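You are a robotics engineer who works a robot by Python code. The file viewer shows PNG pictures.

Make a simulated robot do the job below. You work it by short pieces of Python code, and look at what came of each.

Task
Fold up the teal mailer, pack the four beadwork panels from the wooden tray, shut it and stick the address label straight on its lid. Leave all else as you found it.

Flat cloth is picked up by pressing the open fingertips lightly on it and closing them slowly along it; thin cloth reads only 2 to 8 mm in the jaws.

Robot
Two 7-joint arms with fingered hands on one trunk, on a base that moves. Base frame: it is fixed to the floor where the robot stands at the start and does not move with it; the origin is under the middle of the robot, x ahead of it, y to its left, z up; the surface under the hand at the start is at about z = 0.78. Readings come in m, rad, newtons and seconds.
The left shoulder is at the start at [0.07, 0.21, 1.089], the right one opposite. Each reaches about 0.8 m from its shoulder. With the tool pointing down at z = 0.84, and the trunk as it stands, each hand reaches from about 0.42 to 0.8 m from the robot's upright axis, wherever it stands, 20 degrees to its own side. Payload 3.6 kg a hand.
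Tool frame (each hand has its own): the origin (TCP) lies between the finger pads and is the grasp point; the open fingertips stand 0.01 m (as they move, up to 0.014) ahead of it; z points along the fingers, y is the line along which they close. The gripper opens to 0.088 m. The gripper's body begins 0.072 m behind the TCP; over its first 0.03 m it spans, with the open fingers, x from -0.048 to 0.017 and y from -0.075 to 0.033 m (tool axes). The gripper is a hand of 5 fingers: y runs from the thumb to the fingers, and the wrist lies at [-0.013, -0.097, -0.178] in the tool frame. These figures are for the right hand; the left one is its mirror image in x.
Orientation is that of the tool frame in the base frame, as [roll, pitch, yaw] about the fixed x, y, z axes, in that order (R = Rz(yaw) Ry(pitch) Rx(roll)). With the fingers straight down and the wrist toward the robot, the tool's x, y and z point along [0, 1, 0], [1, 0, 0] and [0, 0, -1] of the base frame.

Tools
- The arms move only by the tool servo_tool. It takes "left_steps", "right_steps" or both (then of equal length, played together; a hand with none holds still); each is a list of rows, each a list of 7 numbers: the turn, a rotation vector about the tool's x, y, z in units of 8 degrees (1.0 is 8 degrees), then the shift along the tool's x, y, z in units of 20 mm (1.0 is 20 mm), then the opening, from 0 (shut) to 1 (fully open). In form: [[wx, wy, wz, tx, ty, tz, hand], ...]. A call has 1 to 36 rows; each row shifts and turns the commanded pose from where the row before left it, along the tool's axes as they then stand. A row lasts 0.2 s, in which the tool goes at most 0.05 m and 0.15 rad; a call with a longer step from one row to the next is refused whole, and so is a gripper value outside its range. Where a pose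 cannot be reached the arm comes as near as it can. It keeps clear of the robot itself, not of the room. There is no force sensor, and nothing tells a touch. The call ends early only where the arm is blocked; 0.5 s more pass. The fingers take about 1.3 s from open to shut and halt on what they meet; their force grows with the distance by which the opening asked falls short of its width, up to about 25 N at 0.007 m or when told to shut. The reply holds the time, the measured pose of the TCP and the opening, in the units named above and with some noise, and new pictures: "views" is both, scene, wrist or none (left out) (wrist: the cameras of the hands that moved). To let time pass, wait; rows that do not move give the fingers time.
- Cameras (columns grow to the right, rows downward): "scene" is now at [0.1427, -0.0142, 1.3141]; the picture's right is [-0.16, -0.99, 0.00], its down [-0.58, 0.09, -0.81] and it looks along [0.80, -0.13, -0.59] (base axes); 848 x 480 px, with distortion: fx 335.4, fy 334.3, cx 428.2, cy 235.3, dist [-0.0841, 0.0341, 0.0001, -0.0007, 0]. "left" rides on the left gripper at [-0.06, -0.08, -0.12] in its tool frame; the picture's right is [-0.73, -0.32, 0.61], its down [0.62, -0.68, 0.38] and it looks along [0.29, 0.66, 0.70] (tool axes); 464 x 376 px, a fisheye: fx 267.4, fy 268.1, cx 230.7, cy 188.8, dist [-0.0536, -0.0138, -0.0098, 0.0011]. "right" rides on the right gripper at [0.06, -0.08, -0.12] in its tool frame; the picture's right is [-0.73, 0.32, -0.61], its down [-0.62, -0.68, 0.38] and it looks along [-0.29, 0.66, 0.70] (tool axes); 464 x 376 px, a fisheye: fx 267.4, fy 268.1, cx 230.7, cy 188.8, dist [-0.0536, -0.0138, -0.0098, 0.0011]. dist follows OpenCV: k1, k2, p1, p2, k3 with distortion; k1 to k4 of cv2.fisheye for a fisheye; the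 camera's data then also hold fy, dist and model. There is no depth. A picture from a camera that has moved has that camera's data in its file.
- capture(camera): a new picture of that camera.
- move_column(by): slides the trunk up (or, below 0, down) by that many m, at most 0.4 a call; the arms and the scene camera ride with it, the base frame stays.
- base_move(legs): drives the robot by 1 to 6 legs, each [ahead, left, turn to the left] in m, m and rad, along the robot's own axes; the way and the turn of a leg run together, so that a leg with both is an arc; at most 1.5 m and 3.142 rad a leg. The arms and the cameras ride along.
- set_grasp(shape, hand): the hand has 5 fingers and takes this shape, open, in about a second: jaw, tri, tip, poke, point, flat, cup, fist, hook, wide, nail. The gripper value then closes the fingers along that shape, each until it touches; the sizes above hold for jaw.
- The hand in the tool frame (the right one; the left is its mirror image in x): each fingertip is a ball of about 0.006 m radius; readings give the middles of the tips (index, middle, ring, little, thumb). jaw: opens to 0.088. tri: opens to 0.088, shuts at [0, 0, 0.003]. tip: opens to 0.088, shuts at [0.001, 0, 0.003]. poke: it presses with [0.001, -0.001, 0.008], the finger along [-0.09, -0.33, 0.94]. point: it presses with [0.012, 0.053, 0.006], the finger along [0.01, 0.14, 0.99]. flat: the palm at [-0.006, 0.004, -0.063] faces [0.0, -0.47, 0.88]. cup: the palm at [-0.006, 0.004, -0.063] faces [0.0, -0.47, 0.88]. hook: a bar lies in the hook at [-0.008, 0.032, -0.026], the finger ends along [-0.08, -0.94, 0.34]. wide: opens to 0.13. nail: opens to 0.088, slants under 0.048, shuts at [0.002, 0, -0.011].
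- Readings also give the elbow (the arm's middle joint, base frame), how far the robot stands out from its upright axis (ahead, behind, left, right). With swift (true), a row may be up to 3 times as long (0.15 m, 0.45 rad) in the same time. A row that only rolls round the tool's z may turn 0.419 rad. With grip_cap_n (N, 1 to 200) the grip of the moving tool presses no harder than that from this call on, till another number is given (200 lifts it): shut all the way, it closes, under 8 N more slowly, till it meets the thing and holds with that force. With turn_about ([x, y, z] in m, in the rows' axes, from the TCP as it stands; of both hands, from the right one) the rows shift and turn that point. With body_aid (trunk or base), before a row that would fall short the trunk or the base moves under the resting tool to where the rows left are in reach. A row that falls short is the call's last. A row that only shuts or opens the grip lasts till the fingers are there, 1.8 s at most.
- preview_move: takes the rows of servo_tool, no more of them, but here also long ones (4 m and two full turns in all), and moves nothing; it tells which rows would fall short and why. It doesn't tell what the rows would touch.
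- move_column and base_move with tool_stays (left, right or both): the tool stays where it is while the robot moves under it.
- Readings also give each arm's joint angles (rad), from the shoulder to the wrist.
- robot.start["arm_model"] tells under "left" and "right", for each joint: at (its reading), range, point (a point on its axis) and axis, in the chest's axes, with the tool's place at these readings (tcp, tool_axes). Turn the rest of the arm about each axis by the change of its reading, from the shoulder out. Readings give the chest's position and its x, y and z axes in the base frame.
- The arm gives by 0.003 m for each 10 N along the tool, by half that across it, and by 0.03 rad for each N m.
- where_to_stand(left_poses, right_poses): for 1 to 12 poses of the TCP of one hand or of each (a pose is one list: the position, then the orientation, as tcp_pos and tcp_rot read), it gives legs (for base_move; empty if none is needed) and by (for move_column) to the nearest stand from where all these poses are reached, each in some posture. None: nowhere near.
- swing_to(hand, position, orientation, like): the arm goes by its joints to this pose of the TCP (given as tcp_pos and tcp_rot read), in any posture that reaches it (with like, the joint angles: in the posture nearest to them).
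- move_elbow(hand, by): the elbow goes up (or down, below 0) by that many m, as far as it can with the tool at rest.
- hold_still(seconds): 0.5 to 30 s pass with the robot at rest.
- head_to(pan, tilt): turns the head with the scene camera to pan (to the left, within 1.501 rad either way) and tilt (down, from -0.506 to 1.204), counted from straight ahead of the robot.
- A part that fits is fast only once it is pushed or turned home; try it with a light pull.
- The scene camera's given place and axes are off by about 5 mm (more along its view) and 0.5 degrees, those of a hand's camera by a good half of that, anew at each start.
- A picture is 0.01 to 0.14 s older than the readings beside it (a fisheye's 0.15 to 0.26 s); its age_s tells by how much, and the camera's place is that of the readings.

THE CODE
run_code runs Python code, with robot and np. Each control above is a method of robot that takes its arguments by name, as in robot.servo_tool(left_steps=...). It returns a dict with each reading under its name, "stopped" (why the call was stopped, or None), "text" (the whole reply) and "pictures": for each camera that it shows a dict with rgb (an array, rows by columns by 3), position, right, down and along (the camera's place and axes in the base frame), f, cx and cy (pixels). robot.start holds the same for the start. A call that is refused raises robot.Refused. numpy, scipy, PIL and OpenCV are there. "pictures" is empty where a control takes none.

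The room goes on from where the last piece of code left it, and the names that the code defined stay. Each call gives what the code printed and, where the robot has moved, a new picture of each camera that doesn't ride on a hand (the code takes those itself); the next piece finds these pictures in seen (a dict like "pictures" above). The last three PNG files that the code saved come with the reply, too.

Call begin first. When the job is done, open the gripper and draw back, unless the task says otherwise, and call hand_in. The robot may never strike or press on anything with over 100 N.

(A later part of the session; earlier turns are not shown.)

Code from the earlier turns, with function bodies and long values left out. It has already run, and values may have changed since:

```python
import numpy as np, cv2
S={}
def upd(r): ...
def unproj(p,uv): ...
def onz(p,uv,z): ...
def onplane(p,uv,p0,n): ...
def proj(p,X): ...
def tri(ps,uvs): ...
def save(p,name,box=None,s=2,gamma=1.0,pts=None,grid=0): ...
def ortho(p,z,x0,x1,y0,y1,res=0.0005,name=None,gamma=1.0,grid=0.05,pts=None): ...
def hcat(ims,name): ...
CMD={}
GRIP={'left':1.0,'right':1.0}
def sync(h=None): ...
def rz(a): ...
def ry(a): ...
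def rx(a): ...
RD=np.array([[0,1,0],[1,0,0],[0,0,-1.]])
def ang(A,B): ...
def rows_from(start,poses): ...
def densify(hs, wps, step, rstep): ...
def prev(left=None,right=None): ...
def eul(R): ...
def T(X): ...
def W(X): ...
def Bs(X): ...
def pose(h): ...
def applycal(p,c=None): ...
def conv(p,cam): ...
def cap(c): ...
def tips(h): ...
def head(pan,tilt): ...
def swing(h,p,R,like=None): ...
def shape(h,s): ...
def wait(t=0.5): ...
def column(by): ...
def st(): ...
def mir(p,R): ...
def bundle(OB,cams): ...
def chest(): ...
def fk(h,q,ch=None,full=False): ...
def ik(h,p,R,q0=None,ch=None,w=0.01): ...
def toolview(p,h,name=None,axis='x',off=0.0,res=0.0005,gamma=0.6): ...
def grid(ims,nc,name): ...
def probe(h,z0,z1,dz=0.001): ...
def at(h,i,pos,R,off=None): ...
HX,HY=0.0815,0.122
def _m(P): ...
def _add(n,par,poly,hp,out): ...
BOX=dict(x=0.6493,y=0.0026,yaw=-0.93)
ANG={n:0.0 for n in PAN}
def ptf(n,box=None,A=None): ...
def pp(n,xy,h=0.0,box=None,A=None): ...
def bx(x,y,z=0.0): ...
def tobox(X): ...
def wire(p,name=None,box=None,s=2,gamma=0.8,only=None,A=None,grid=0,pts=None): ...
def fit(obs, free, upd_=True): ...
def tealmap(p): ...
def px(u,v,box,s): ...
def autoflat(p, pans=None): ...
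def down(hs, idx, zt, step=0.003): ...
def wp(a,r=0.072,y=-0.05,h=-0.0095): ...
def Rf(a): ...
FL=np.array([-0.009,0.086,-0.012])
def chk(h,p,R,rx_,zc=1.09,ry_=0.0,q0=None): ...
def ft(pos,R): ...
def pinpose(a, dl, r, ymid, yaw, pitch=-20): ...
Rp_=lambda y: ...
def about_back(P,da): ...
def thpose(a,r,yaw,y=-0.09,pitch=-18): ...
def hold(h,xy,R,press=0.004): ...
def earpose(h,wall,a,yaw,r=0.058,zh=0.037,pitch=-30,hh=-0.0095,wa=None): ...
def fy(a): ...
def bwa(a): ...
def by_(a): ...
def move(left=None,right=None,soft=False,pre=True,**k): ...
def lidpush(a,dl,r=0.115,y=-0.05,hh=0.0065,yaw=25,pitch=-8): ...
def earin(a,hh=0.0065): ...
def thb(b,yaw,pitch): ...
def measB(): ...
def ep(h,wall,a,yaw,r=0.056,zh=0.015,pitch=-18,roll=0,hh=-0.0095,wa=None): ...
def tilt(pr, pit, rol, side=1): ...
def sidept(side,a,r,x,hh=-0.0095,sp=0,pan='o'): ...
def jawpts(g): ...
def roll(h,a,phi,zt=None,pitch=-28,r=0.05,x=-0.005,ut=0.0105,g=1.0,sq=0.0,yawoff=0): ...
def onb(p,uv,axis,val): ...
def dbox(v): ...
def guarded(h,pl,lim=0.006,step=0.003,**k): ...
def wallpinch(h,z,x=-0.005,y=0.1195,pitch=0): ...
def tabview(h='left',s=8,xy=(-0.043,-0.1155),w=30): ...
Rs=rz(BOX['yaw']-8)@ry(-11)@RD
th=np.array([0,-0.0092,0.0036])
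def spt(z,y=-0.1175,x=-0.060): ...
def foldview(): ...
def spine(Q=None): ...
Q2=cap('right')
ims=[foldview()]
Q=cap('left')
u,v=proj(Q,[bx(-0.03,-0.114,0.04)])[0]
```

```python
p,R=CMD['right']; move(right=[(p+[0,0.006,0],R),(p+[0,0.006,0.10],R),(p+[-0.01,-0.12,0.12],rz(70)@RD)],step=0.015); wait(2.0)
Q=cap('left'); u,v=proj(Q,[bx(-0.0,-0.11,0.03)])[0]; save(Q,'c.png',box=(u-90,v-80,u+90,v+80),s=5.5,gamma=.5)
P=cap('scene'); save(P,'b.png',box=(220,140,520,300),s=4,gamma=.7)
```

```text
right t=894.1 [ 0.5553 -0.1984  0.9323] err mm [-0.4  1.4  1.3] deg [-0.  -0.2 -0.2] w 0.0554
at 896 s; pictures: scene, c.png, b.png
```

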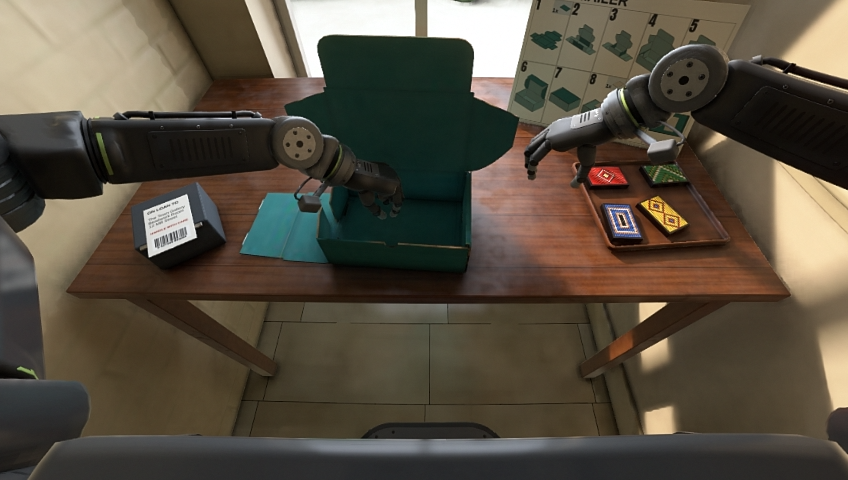

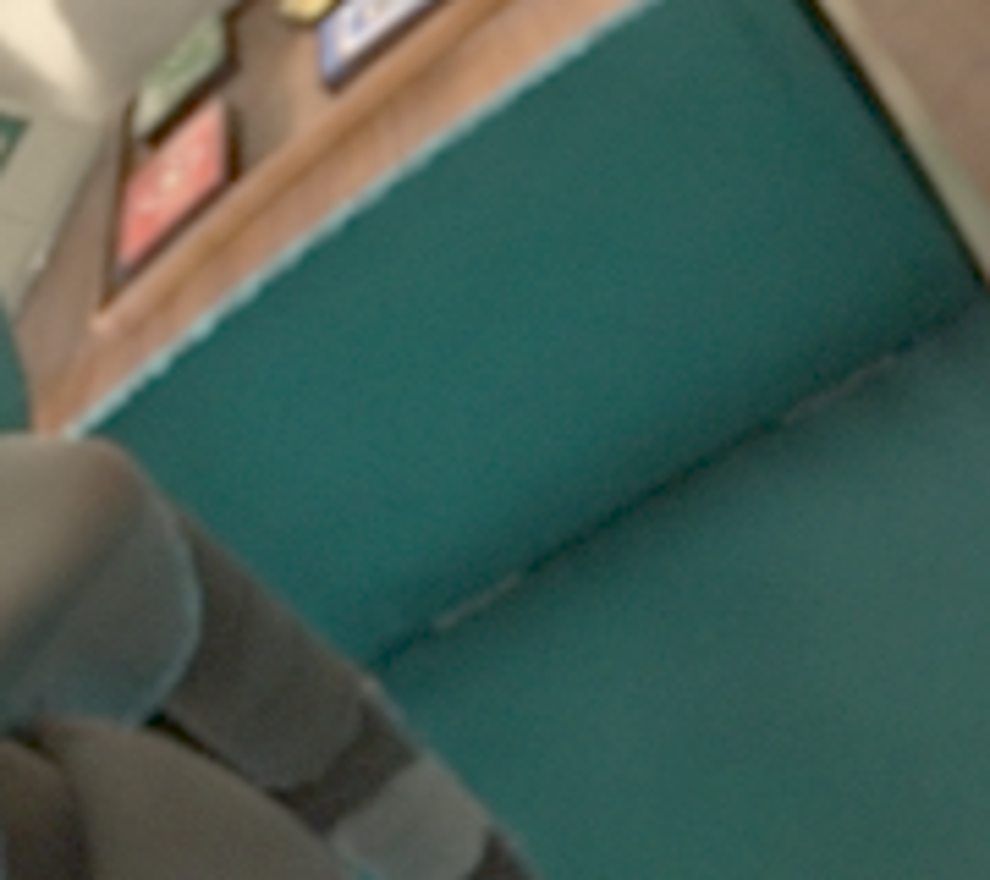

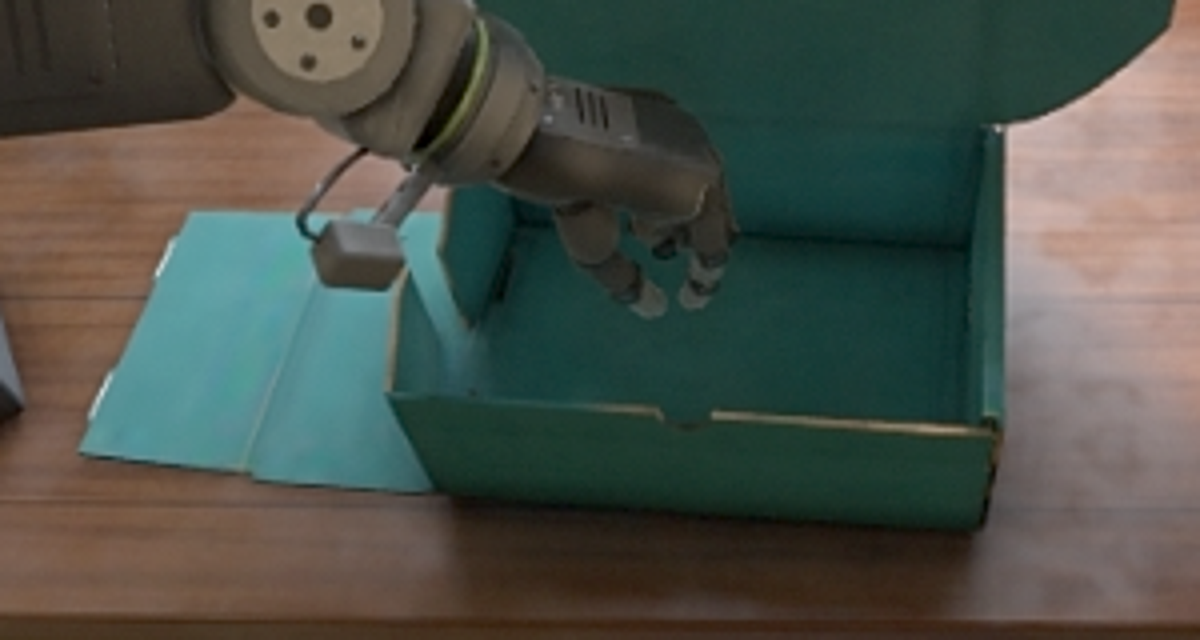

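```python
ANG.update(oR=90,sR=90,iR=90,B=91,eBR=90,eFR=90,F=88,eFL=74,eBL=85)
bs=(220,140); BOX['yaw']=-4
fit([(P,'iL',(-.076,.294),px(79,455,bs,4)),(P,'iL',(.076,.294),px(191,213,bs,4)),(P,'oL',(-HX,.2065),px(252,480,bs,4)),(P,'base',(-HX,-HY),px(983,525,bs,4)),(P,'F',(-.1655,-.121),px(995,433,bs,4)),(P,'F',(-.1655,.121),px(389,394,bs,4))],['x','y','yaw','F'])
p,R=CMD['left']; move(left=[(p+[0,0,0.085],R),([0.53,0.27,0.94],rz(-52)@RD)],step=0.02)
shape('left','flat'); GRIP['left']=0.0
shape('right','tri')
Rp=rz(BOX['yaw'])@RD
pf=pp('F',(-HX-0.058,0.045),-0.0015)
app=[([0.52,-0.08,0.935],rz(30)@RD,0.6),(pf+[0.01,-0.02,0.085],Rp,0.4),(pf+[0,0,0.05],Rp,0.4),(pf,Rp,0.4)]
r=prev(right=app); st()
P=cap('scene'); wire(P,'b.png',box=(220,20,560,300),s=3)
```

```text
{'x': 0.5637, 'y': 0.0471, 'yaw': -4.7, 'F': 86.9} res [ 0.3  0.4  0.3  0.   0.9 -0.2 -0.4  0.3  0.6 -0.5 -1.5  0.1]
left t=899.9 [0.5276 0.2702 0.9378] err mm [-2.4  0.2 -2.2] deg [-0.5 -0.2 -0. ] w 0.0046
left flat [[-0.009, 0.079, -0.0193], [0.0098, 0.0824, -0.0107], [0.0273, 0.0748, -0.013], [0.0466, 0.0557, -0.022], [-0.0377, 0.0446, -0.0381]]
right tri [[0.0062, 0.0478, 0.0025], [-0.0065, 0.0502, 0.0038], [-0.0217, -0.0057, -0.0422], [-0.0309, -0.0076, -0.049], [-0.0001, -0.0502, 0.0002]]
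every row is in reach
right fingertips at the last pose, as now bent (base frame): [[0.56, -0.132, 0.838], [0.557, -0.146, 0.838], [0.499, -0.138, 0.883], [0.494, -0.147, 0.889], [0.467, -0.103, 0.84]]
left [0.5277 0.27   0.9382] q [2.096, 1.368, -2.08, 2.009, 1.883, -0.911, -0.367] elb [0.2237 0.4993 1.1233] w 0.0805
right [ 0.5551 -0.1969  0.9316] q [1.569, 1.082, -1.511, 1.859, 1.888, -1.049, -0.525] elb [ 0.3014 -0.4714  1.093 ] w 0.0835
at 902 s; pictures: scene, b.png
```

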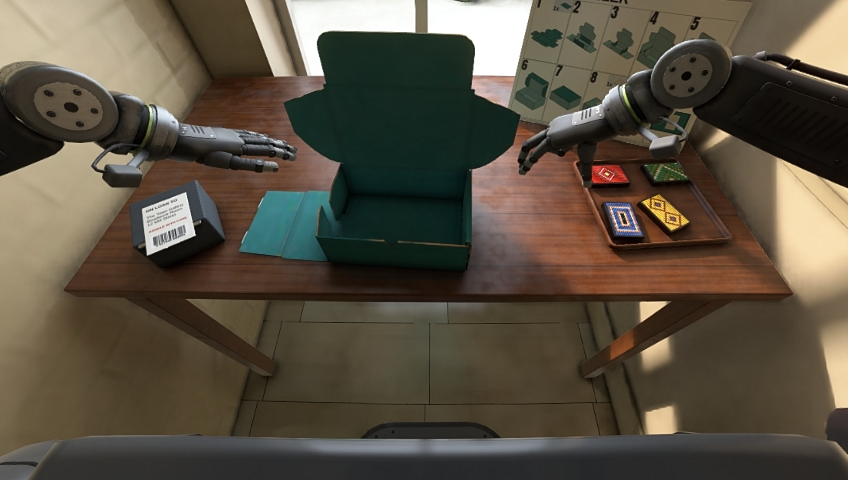

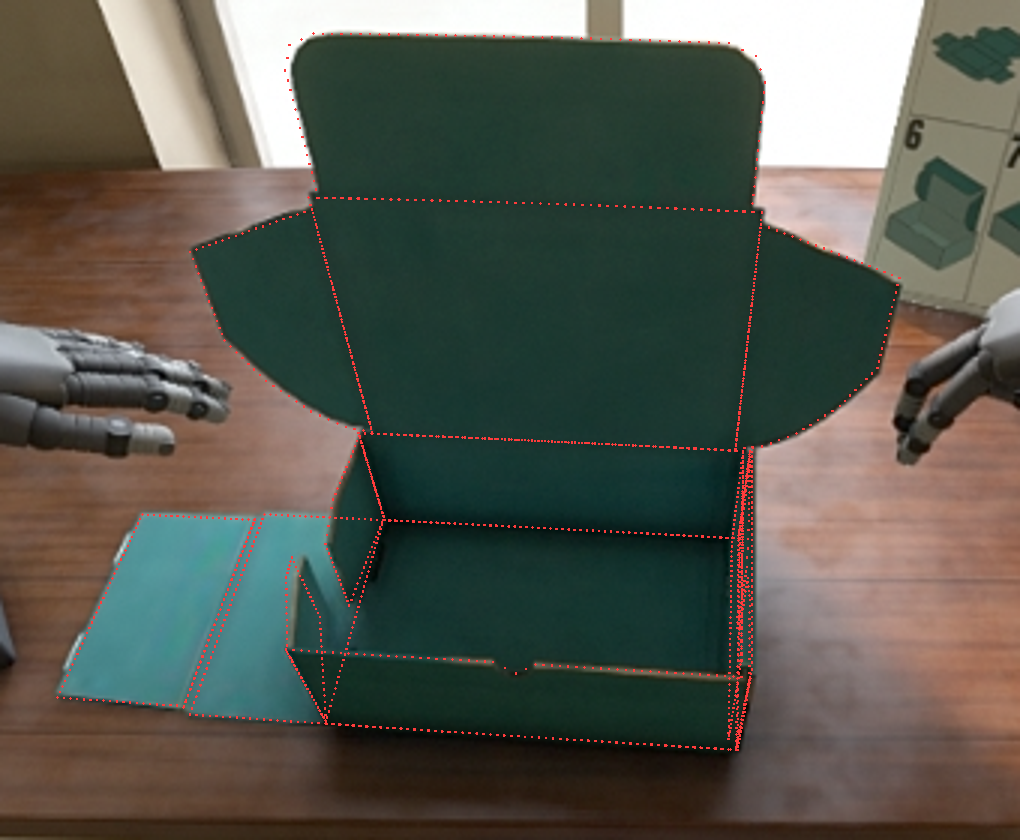

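```python
ANG.update(eFL=79,eBL=83)
move(right=app,step=0.02)
GRIP['right']=0; move(right=[(pf,Rp,0.0)],grip_cap_n=10); wait(0.8)
Rp=rz(-1)@RD
move(right=[(pf+[0,-0.005,0.004],CMD['right'][1]),(pf+[-0.004,-0.065,0.004],Rp),(pf+[-0.004,-0.065,0.0],Rp)],step=0.006)
PIN0=CMD['right']; BOX['y']-=0.063; BOX['yaw']=-1
move(right=[tilt(PIN0,3,2,-1),tilt(PIN0,6,4,-1),tilt(PIN0,9,6,-1),tilt(PIN0,12,8,-1)],step=0.004); wait(0.5); st()
P=cap('scene'); save(P,'b.png',box=(220,140,460,320),s=4,gamma=.8)
Q=cap('left'); Q2=cap('right'); hcat([save(Q,None,s=1.5,gamma=.8),save(Q2,None,s=1.5,gamma=.8)],'c.png')
```

```text
right t=907.3 [0.4816 0.1011 0.8411] err mm [0.1 2.1 0.3] deg [ 0.1  0.1 -0.2] w 0.0346
right t=909.1 [0.4819 0.101  0.8411] err mm [0.4 2.1 0.3] deg [ 0.1  0.1 -0.2] w 0.0007
right t=913.0 [0.478  0.0354 0.8416] err mm [0.5 1.5 0.8] deg [-0.  -0.1 -0.1] w 0.0
right t=916.7 [0.4935 0.021  0.8978] err mm [-0.   2.3  0.2] deg [ 0.1 -0.  -0.3] w 0.0003
left [0.5304 0.2717 0.9374] q [2.121, 1.365, -2.101, 2.009, 1.89, -0.913, -0.365] elb [0.223  0.5014 1.1242] w 0.0805
right [0.4937 0.0211 0.8976] q [2.032, 0.304, -2.03, 2.066, 1.323, -1.049, 1.888] elb [ 0.4072 -0.2826  1.2132] w 0.0014
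at 917 s; pictures: scene, b.png, c.png
```

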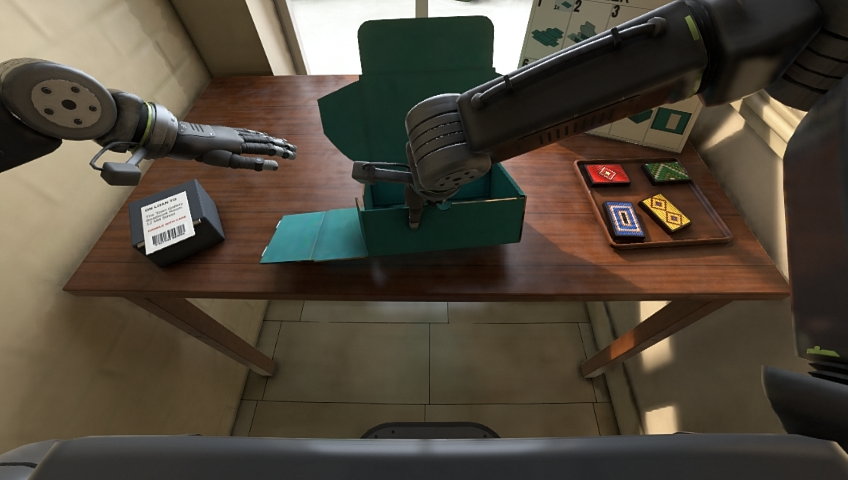

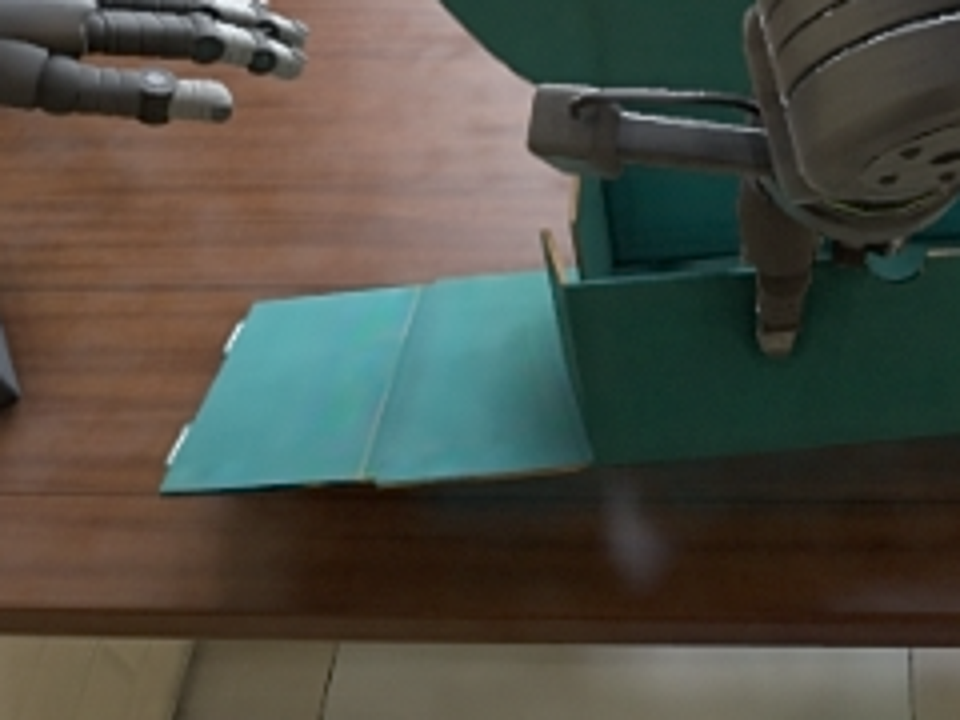

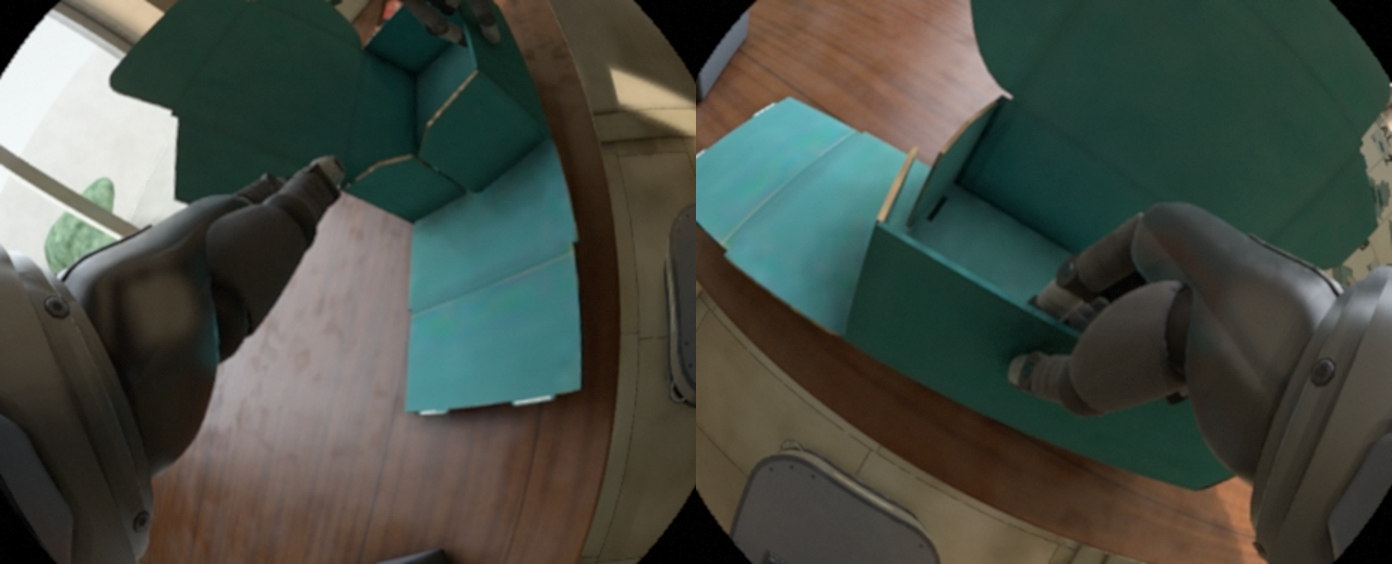

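```python
bb=(220,140)
for n,a,c in[('tip front',(160,493),(581,391)),('tip back',(255,303),(406,411)),('spine front',(377,484),(576,242)),('base front',(590,464),(553,140))]:
    X,e=tri([P,Q],[px(*a,bb,4),px(*c,(0,0),1.5)]); print(n,X,np.round(e,4))
FLL=FL*[-1,1,1]
def ftl(pos,R): return (np.array(pos,float)-R@FLL,R)
```

```text
tip front [0.4551 0.2666 0.8381] [0.0001 0.0001]
tip back [0.5926 0.279  0.7877] [0.0006 0.0006]
spine front [0.4585 0.1786 0.8392] [0.0003 0.0003]
base front [0.4662 0.0943 0.8406] [0.0001 0.0001]
at 917 s; pictures: none, as the robot has not moved
```

```python
r=upd(robot.base_move(legs=[[-0.03,0,0]],tool_stays='both')); print(r['stopped']); sync(); print(chest()[0])
Rl=rz(-50)@ry(-8)@RD; Rl2=rz(-34)@ry(-10)@RD
app=[ftl([0.50,0.22,0.90],rz(-52)@ry(-5)@RD),ftl([0.428,0.20,0.87],Rl),ftl([0.43,0.195,0.795],Rl)]
r=prev(left=app+[ftl([0.465,0.18,0.79],rz(-40)@ry(-10)@RD),ftl([0.502,0.175,0.789],Rl2)])
```

```text
None
[ 0.0383 -0.0009  1.0892]
every row is in reach
left fingertips at the last pose, as now bent (base frame): [[0.533, -0.062, 0.795], [0.554, -0.058, 0.792], [0.563, -0.04, 0.795], [0.565, -0.013, 0.803], [0.492, -0.05, 0.807]]
at 919 s; pictures: scene
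```

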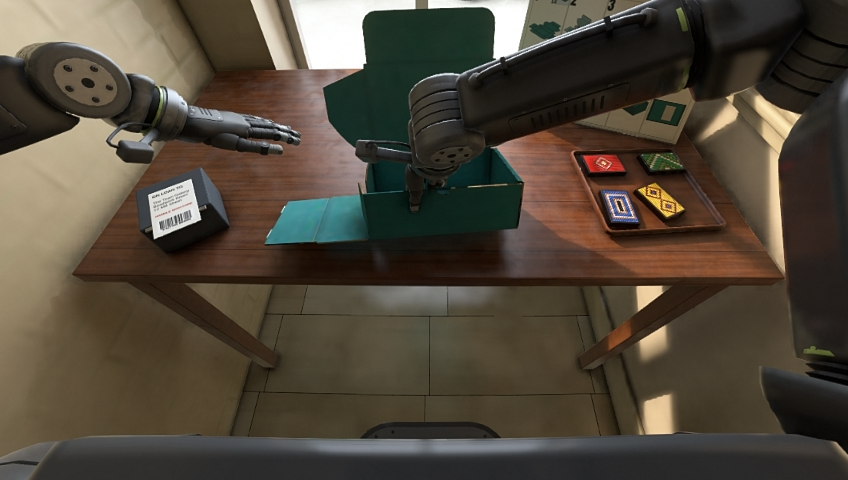

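```python
move(left=app,step=0.02)
move(left=[ftl([0.465,0.18,0.79],rz(-40)@ry(-10)@RD),ftl([0.502,0.175,0.789],Rl2)],step=0.006)
P=cap('scene'); i1=save(P,None,box=(200,130,440,310),s=3,gamma=.8)
move(right=[tilt(PIN0,8,4,-1),tilt(PIN0,4,2,-1),(PIN0[0],PIN0[1])],step=0.004); wait(0.5)
P=cap('scene'); hcat([i1,save(P,None,box=(200,130,440,310),s=3,gamma=.8)],'b.png')
Q=cap('right'); save(Q,'c.png',s=2,gamma=.8)
```

```text
left t=923.0 [0.3694 0.2551 0.7717] err mm [-0.1  1.9  0.6] deg [ 0.2 -0.  -0.1] w 0.0805
left t=926.2 [0.4292 0.2129 0.7615] err mm [ 0.7 -0.9 -0.7] deg [-0.2  0.4 -0.2] w 0.0805
right t=930.2 [0.4795 0.0357 0.8421] err mm [2.  1.7 1.3] deg [-0.1 -0.2  0. ] w 0.0001
at 931 s; pictures: scene, b.png, c.png
```

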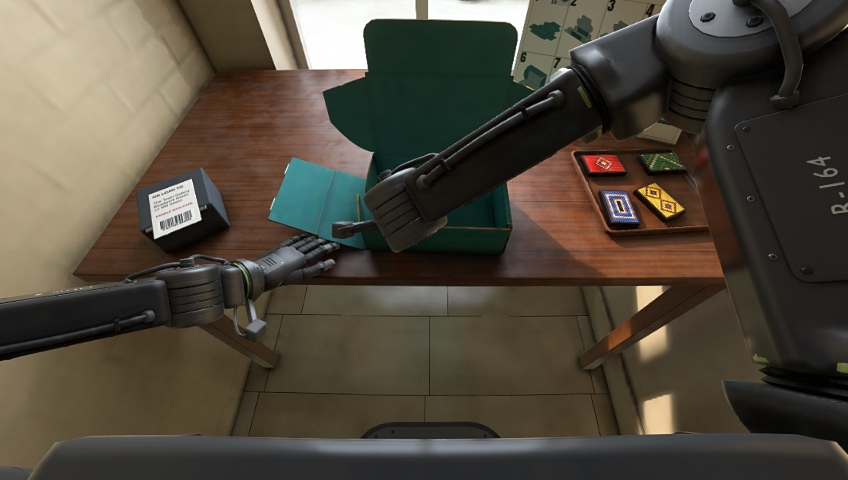

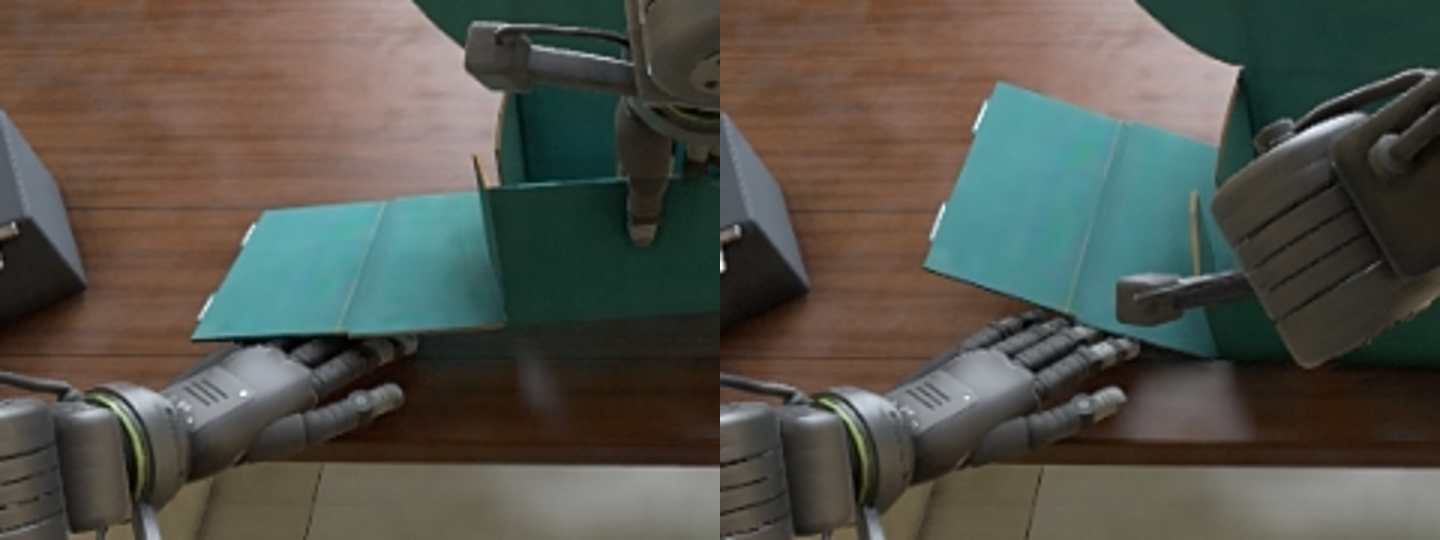

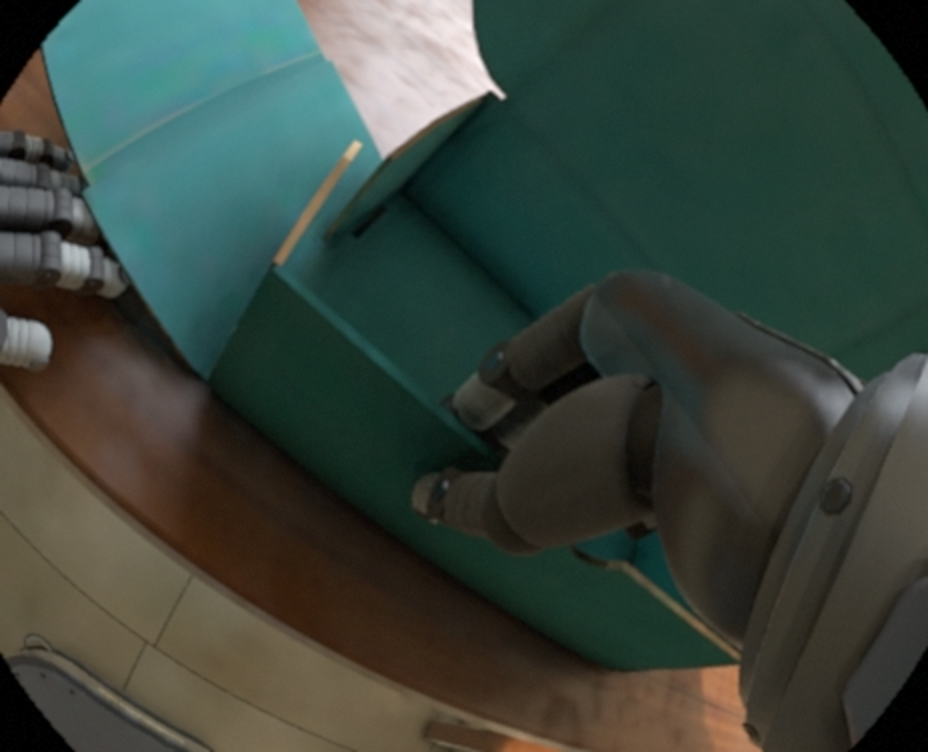

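```python
ANG['oL']=22; BOX['yaw']=-2; bb=(200,130)
fit([(P,'iL',(-.076,.294),px(923-720,268,bb,3)),(P,'iL',(.076,.294),px(997-720,81,bb,3)),(P,'base',(-HX,-HY),(502,253)),(P,'F',(-.1655,-.121),(511,228.5)),(Q,'base',(-HX,HY),px(208,380,(0,0),2)),(Q,'oL',(HX,.2065),px(330,60,(0,0),2)),(Q,'oL',(-HX,.2065),px(84,190,(0,0),2)),(Q,'F',(-.1655,.121),px(276,264,(0,0),2))],['x','y','yaw','oL','F'])
print(tobox(tips('left')))
wire(P,'b.png',box=(220,100,560,300),s=3)
```

```text
{'x': 0.5622, 'y': -0.0165, 'yaw': -2.3, 'oL': 25.6, 'F': 85.2} res [ 1.3  0.3  1.   0.5  0.3 -0.8  0.6 -0.8 -0.5  0.4  0.5 -0.2  0.6  0.6 -1.1 -0.8]
[[-0.0847  0.1766  0.0113]
 [-0.0654  0.1871  0.0086]
 [-0.0631  0.2068  0.0094]
 [-0.0702  0.2333  0.0174]
 [-0.1274  0.1758  0.0236]]
at 931 s; pictures: b.png
```

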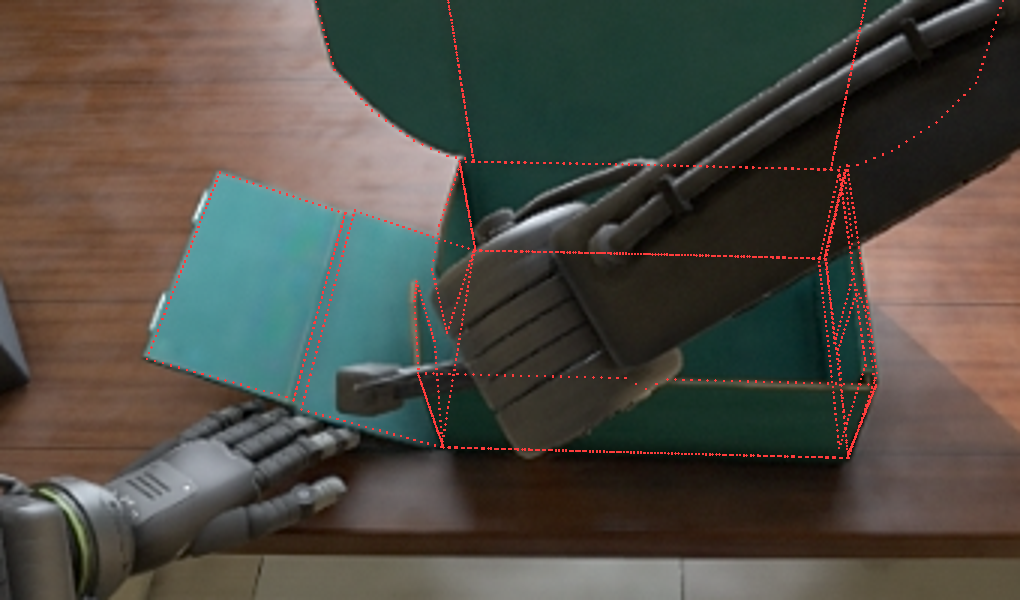

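```python
Rl=rz(-42)@ry(-10)@RD
move(left=[ftl(sidept('L',a,0.074,x),Rl) for a,x in ((20,-0.062),(30,-0.059),(40,-0.055),(50,-0.052),(58,-0.05))],step=0.004)
P=cap('scene'); i1=wire(P,None,box=(220,90,460,290),s=3,only=['base','F','oL','iL'],A={'oL':65})
move(left=[ftl(sidept('L',a,0.074,-0.05),Rl) for a in (45,30,16,11)],step=0.006); wait(0.5)
P=cap('scene'); hcat([i1,wire(P,None,box=(220,90,460,290),s=3,only=['base','F','oL','iL'],A={'oL':32})],'b.png')
```

```text
left t=935.3 [0.4526 0.2027 0.8137] err mm [ 0.8 -0.5 -0.3] deg [0.2 0.1 0. ] w 0.0805
left t=938.4 [0.4522 0.2296 0.7609] err mm [-0.6 -0.8 -0.1] deg [ 0.2  0.1 -0.1] w 0.0805
at 939 s; pictures: scene, b.png
```

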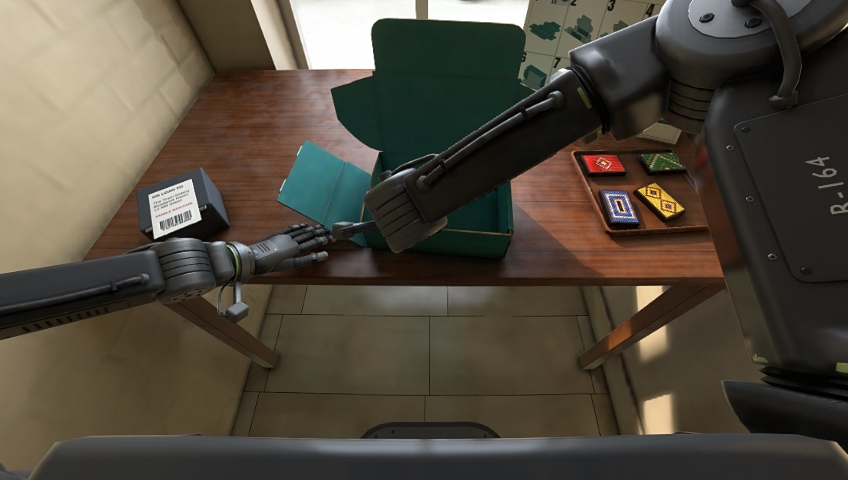

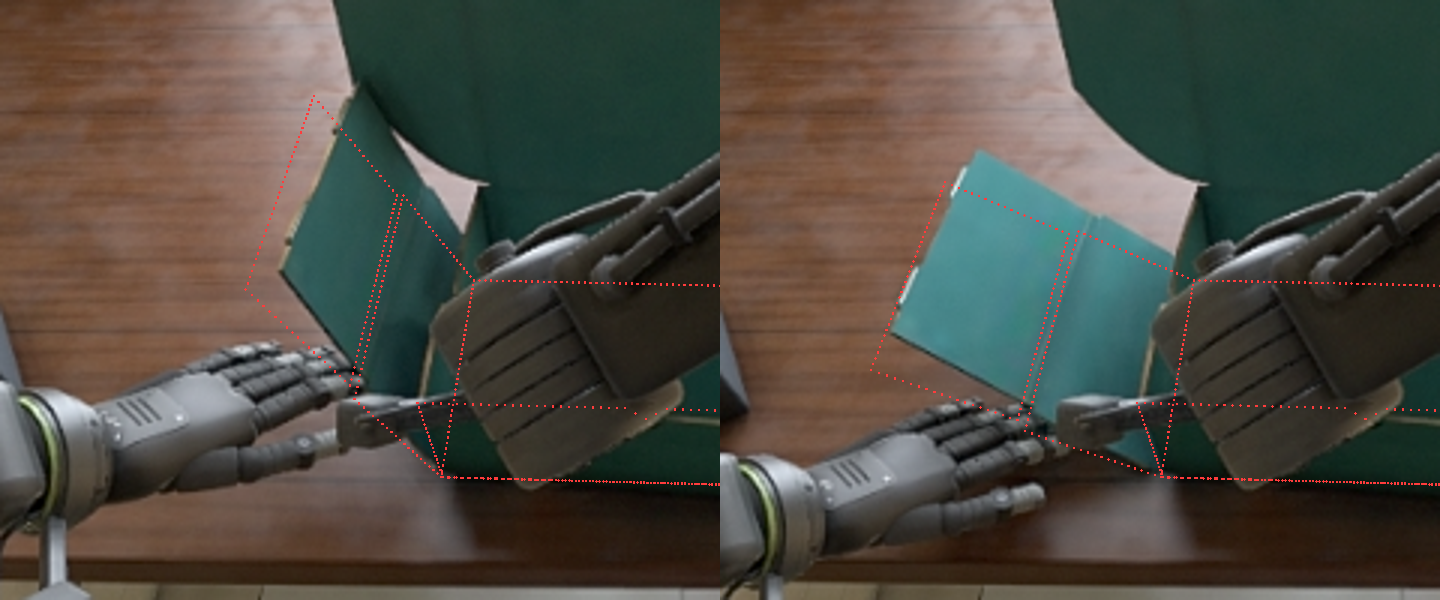

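```python
p,R=CMD['left']; move(left=[(p+[-0.015,0.01,0.0],R)],step=0.008)
move(right=[(PIN0[0]+[0,0,0.002],PIN0[1]),(PIN0[0]+[0,0,0.002],rz(7)@PIN0[1]),(PIN0[0],rz(7)@PIN0[1])],rstep=0.02,step=0.003)
GRIP['right']=0.45; move(right=[(*CMD['right'],0.45)],grip_cap_n=200); wait(0.6)
p,R=CMD['right']; move(right=[(p+[0,0,0.075],R)],step=0.015)
move(right=[([0.54,-0.07,0.93],rz(50)@RD)],step=0.025)
shape('right','jaw'); move(right=[(*CMD['right'],0.25)]); st()
P=cap('scene'); ANG['oL']=36; wire(P,'b.png',box=(220,100,560,300),s=3.5,only=['base','F','oL','iL'])
```

```text
left t=939.9 [0.4373 0.2391 0.7619] err mm [-0.5 -1.2  0.9] deg [ 0.1  0.  -0.1] w 0.0805
right t=942.1 [0.4777 0.0329 0.8408] err mm [ 0.2 -1.  -0. ] deg [-0.1  0.2  0. ] w 0.0017
right t=943.9 [0.4777 0.0328 0.8403] err mm [ 0.3 -1.1 -0.5] deg [-0.1  0.2  0.1] w 0.0389
right t=946.0 [0.4776 0.0329 0.9156] err mm [ 0.1 -1.  -0.2] deg [-0.1  0.2  0.1] w 0.0387
right t=947.8 [ 0.5407 -0.0717  0.9302] err mm [ 0.7 -1.7  0.2] deg [-0.2  0.1  0. ] w 0.0387
right jaw [[0.0052, 0.0482, 0.0026], [-0.0087, 0.0486, 0.0034], [-0.0239, 0.0438, 0.0018], [-0.036, 0.0401, -0.0127], [0.0001, -0.0488, 0.0029]]
right t=950.7 [ 0.5406 -0.0713  0.9303] err mm [ 0.6 -1.3  0.3] deg [-0.2  0.2 -0. ] w 0.0225
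left [0.4379 0.2391 0.7612] q [1.517, 1.454, -2.154, 2.215, 0.759, -0.286, 0.469] elb [0.1695 0.5097 1.069 ] w 0.0805
right [ 0.5406 -0.0713  0.9303] q [2.073, 0.67, -2.129, 1.937, 1.634, -0.616, 0.372] elb [ 0.3356 -0.3854  1.1985] w 0.0225
at 951 s; pictures: scene, b.png
```

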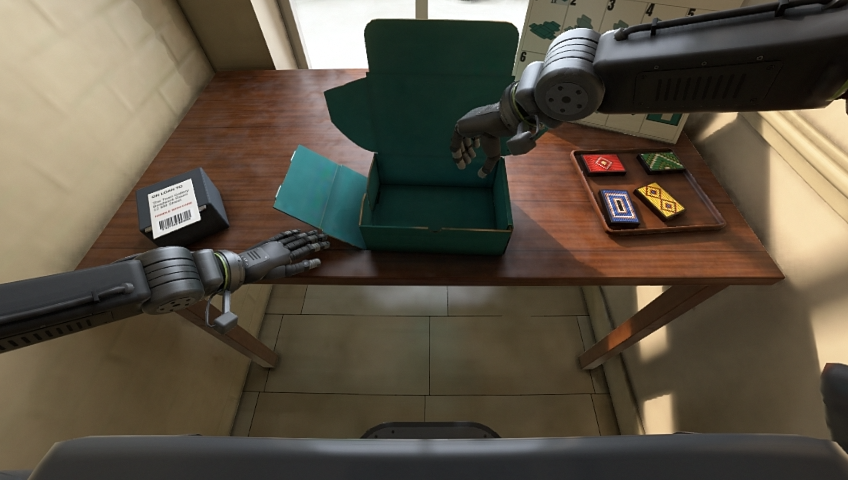

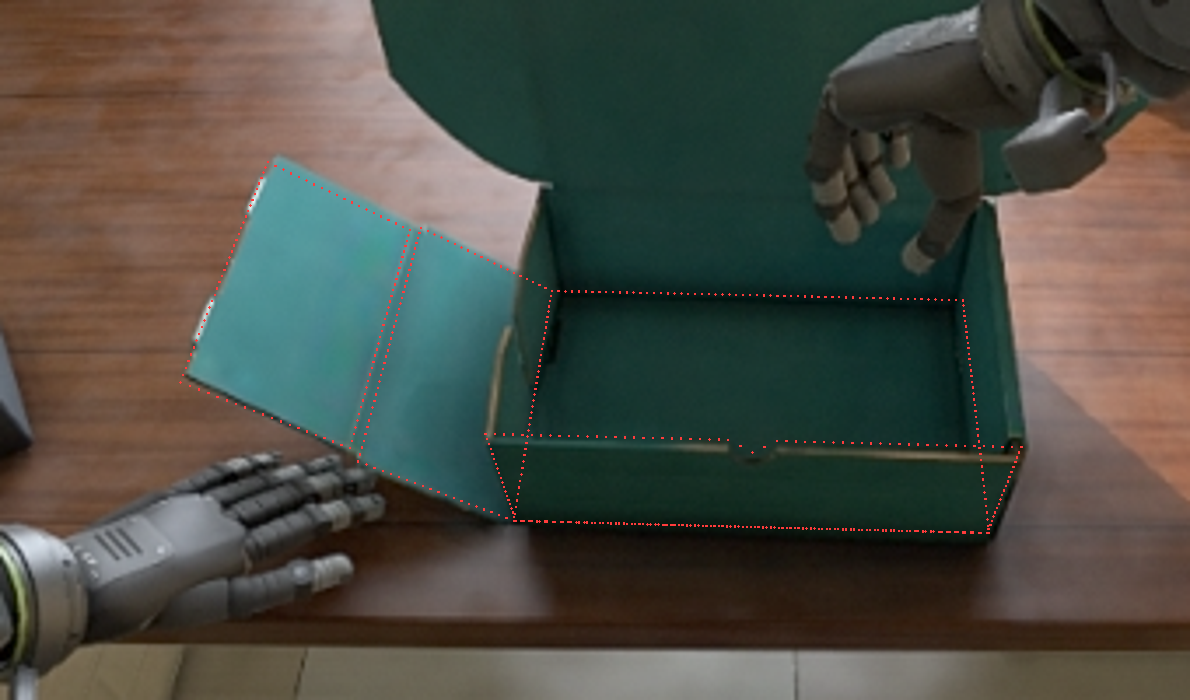

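```python
bs=(220,100)
fit([(P,'iL',(-.076,.294),px(187,374,bs,3.5)),(P,'iL',(.076,.294),px(277,154,bs,3.5)),(P,'base',(-HX,-HY),px(988,536,bs,3.5)),(P,'base',(-HX,HY),px(513,522,bs,3.5)),(P,'base',(HX,HY),px(556,292,bs,3.5)),(P,'F',(-.1655,-.121),px(1018,456,bs,3.5)),(P,'F',(-.1655,.121),px(487,436,bs,3.5))],['x','y','yaw','oL','F'])
hold('right',(-0.012,-0.04),rz(BOX['yaw']+55)@RD,press=0.006)
Q=cap('right'); wire(Q,'c.png',s=2.2,gamma=.6,only=['base','F','eFL','eBL','B','oL'])
```

```text
{'x': 0.5607, 'y': -0.0174, 'yaw': -3.0, 'oL': 38.0, 'F': 84.4} res [-0.5 -0.3 -0.3 -0.3  0.4  0.5  0.2 -0.4 -0.3 -0.2  1.1 -0.3 -0.6  0.1]
right t=954.5 [ 0.5489 -0.0559  0.7917] err mm [2.3 0.8 3.9] deg [ 0.2 -0.1 -0.1] w 0.0225
[0.7896 0.7885 0.7918 0.8015 0.7891]
at 955 s; pictures: scene, c.png
```

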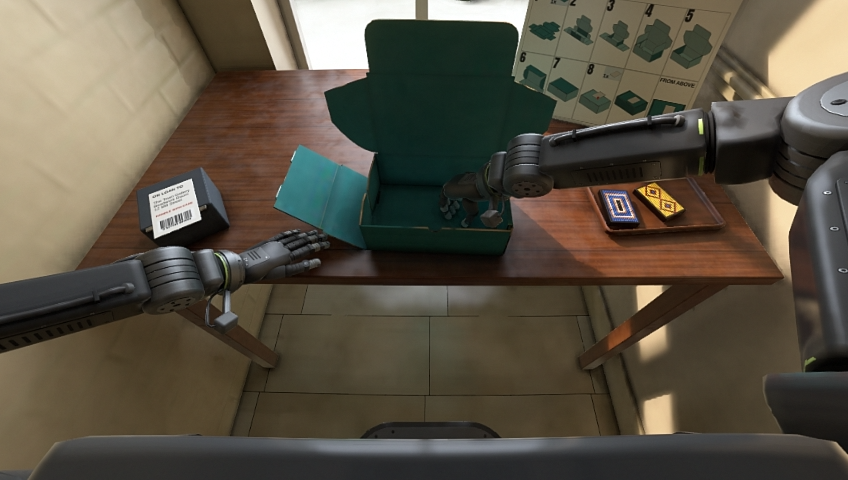

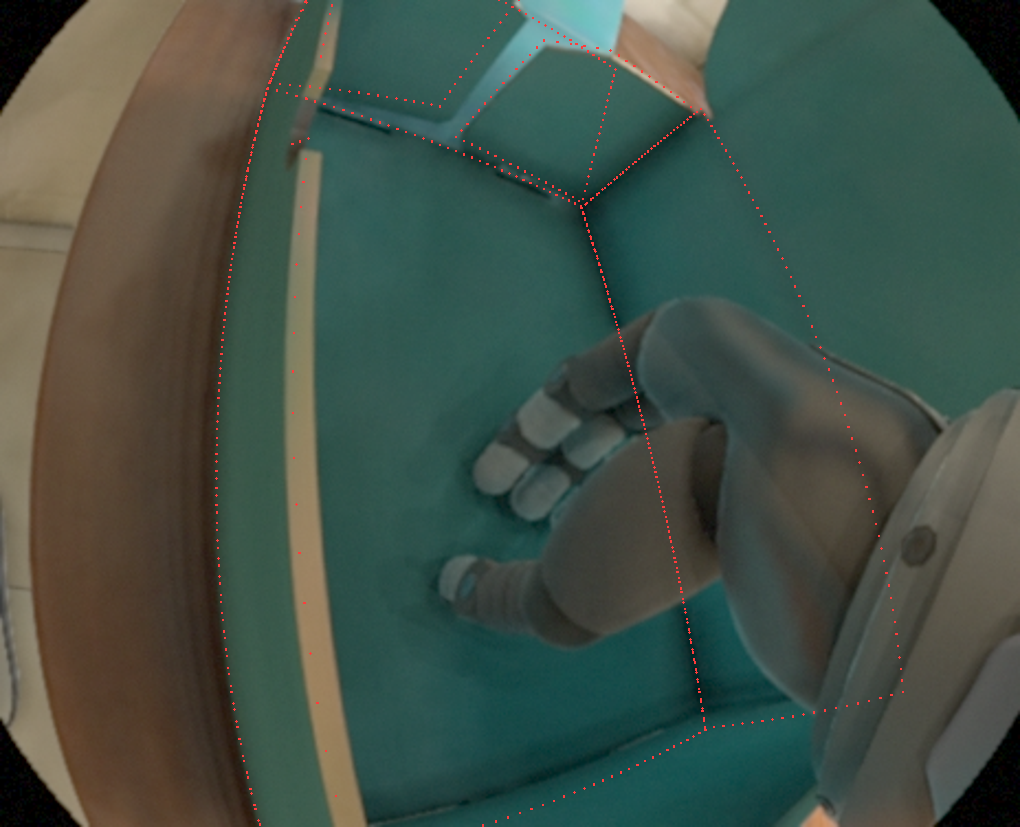

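```python
ANG['F']=85.5
Rl3=rz(BOX['yaw']-55)@ry(-5)@RD
p,R=CMD['left']
move(left=[(p+[-0.045,0.0,0.005],rz(-50)@ry(-8)@RD),ftl(bx(-0.135,0.13,0.04),Rl3),ftl(bx(-0.128,0.035,0.058),Rl3)],step=0.015)
for x in(-0.116,-0.110,-0.106,-0.103):
    move(left=[ftl(bx(x,0.035,0.058),Rl3)],step=0.003,quiet=True); print(np.round((pose('left')[0]-CMD['left'][0])*1000,1),np.round(tobox(tips('left'))[2:4],4).tolist())
Q=cap('right'); i1=wire(Q,None,box=(80,0,380,250),s=2.3,gamma=.6,only=['base','F','eFL'],A={'F':90})
move(left=[ftl(bx(-0.125,0.035,0.058),Rl3)],step=0.005); wait(1.0)
Q=cap('right'); hcat([i1,wire(Q,None,box=(80,0,380,250),s=2.3,gamma=.6,only=['base','F','eFL'],A={'F':90})],'c.png')
```

```text
left t=958.7 [0.382  0.09   0.8204] err mm [-0.3 -1.3 -1.2] deg [ 0.2  0.4 -0. ] w 0.0805
[ 2.6 -1.2 -0.4] [[-0.1012, 0.0479, 0.0639], [-0.0969, 0.0744, 0.0737]]
[-0.9 -1.8 -1. ] [[-0.0987, 0.0471, 0.0634], [-0.0944, 0.0736, 0.0732]]
[ 0.6 -1.4 -1. ] [[-0.0933, 0.0476, 0.0634], [-0.0891, 0.0747, 0.0717]]
[-1.  -2.1 -1.6] [[-0.0917, 0.0468, 0.0628], [-0.0895, 0.074, 0.0712]]
left t=964.2 [0.3837 0.0904 0.8202] err mm [-1.5 -0.8 -1.4] deg [0.1 0.2 0.3] w 0.0805
at 965 s; pictures: scene, c.png
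```

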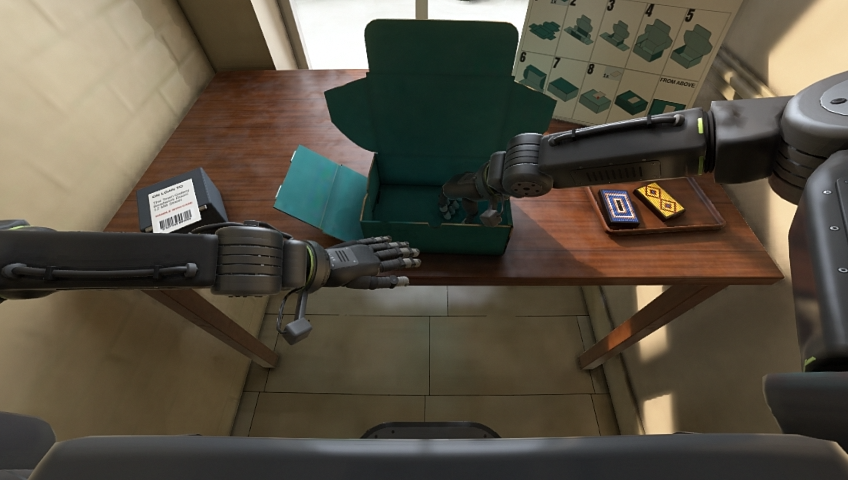

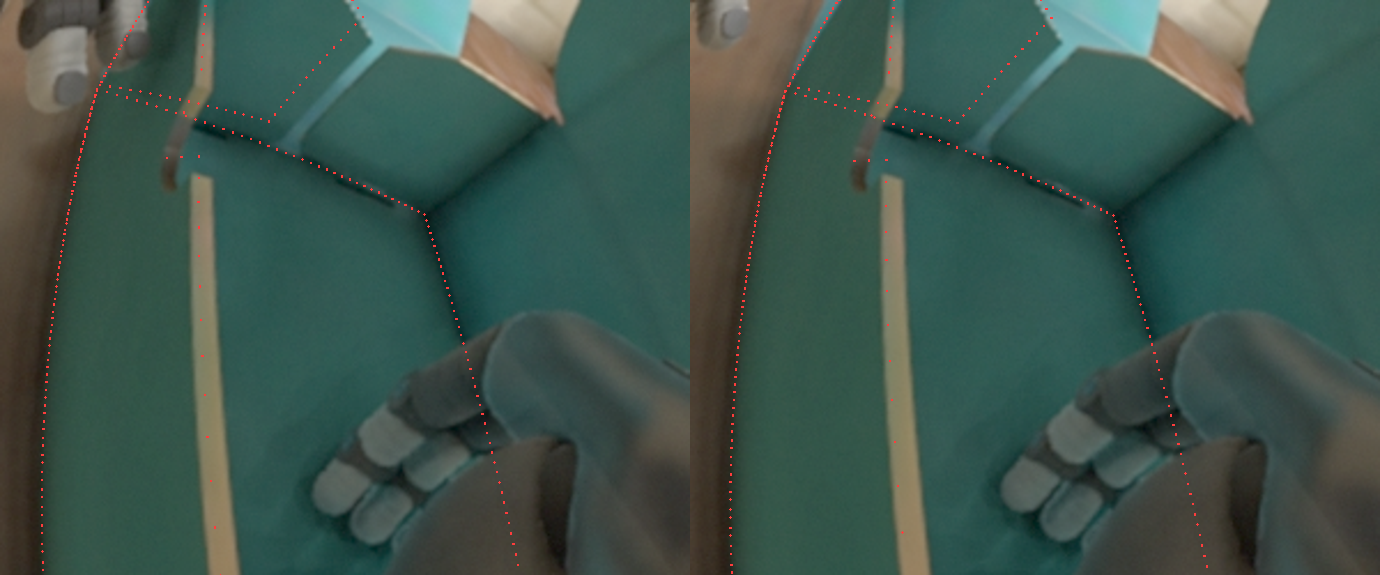

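```python
ANG['F']=90.5
move(left=[ftl(bx(-0.135,0.12,0.04),Rl3),ftl(bx(-0.125,0.19,0.012),rz(-50)@ry(-9)@RD),ftl(sidept('L',14,0.074,-0.055),rz(-45)@ry(-10)@RD)],step=0.012)
pl=[ftl(sidept('L',a,0.072,x),rz(BOX['yaw']-yw)@ry(-10)@RD) for a,x,yw in [(24,-0.05,44),(34,-0.045,48),(45,-0.035,56),(58,-0.025,66),(70,-0.02,72),(80,-0.015,76),(88,-0.015,78)]]
move(left=pl,step=0.005); st(); print(tobox(tips('left')))
P=cap('scene'); wire(P,'b.png',box=(260,80,500,280),s=4,only=['base','F','oL','iL','B'],A={'oL':89})
Q=cap('right'); wire(Q,'c.png',box=(80,0,380,250),s=3,gamma=.6,only=['base','oL','iL'],A={'oL':89})
```

```text
left t=969.8 [0.4518 0.233  0.7639] err mm [ 0.5 -0.4 -1. ] deg [ 0.4  0.2 -0.2] w 0.0805
left t=975.5 [0.5318 0.1975 0.8257] err mm [ 0.8  0.1 -2.2] deg [-0.2 -0.1  0.1] w 0.0805
left [0.5318 0.1975 0.8257] q [1.456, 1.077, -1.768, 1.67, 2.285, -0.81, -1.223] elb [0.2774 0.4625 1.0736] w 0.0805
right [ 0.5469 -0.0562  0.7924] q [1.709, 0.574, -2.162, 1.796, 1.19, -0.445, 0.571] elb [ 0.3721 -0.3595  1.1194] w 0.0215
[[-0.0338  0.1366  0.0779]
 [-0.0143  0.1341  0.0737]
 [ 0.0023  0.1431  0.076 ]
 [ 0.0166  0.1649  0.086 ]
 [-0.0647  0.1679  0.0894]]
at 975 s; pictures: scene, b.png, c.png
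```

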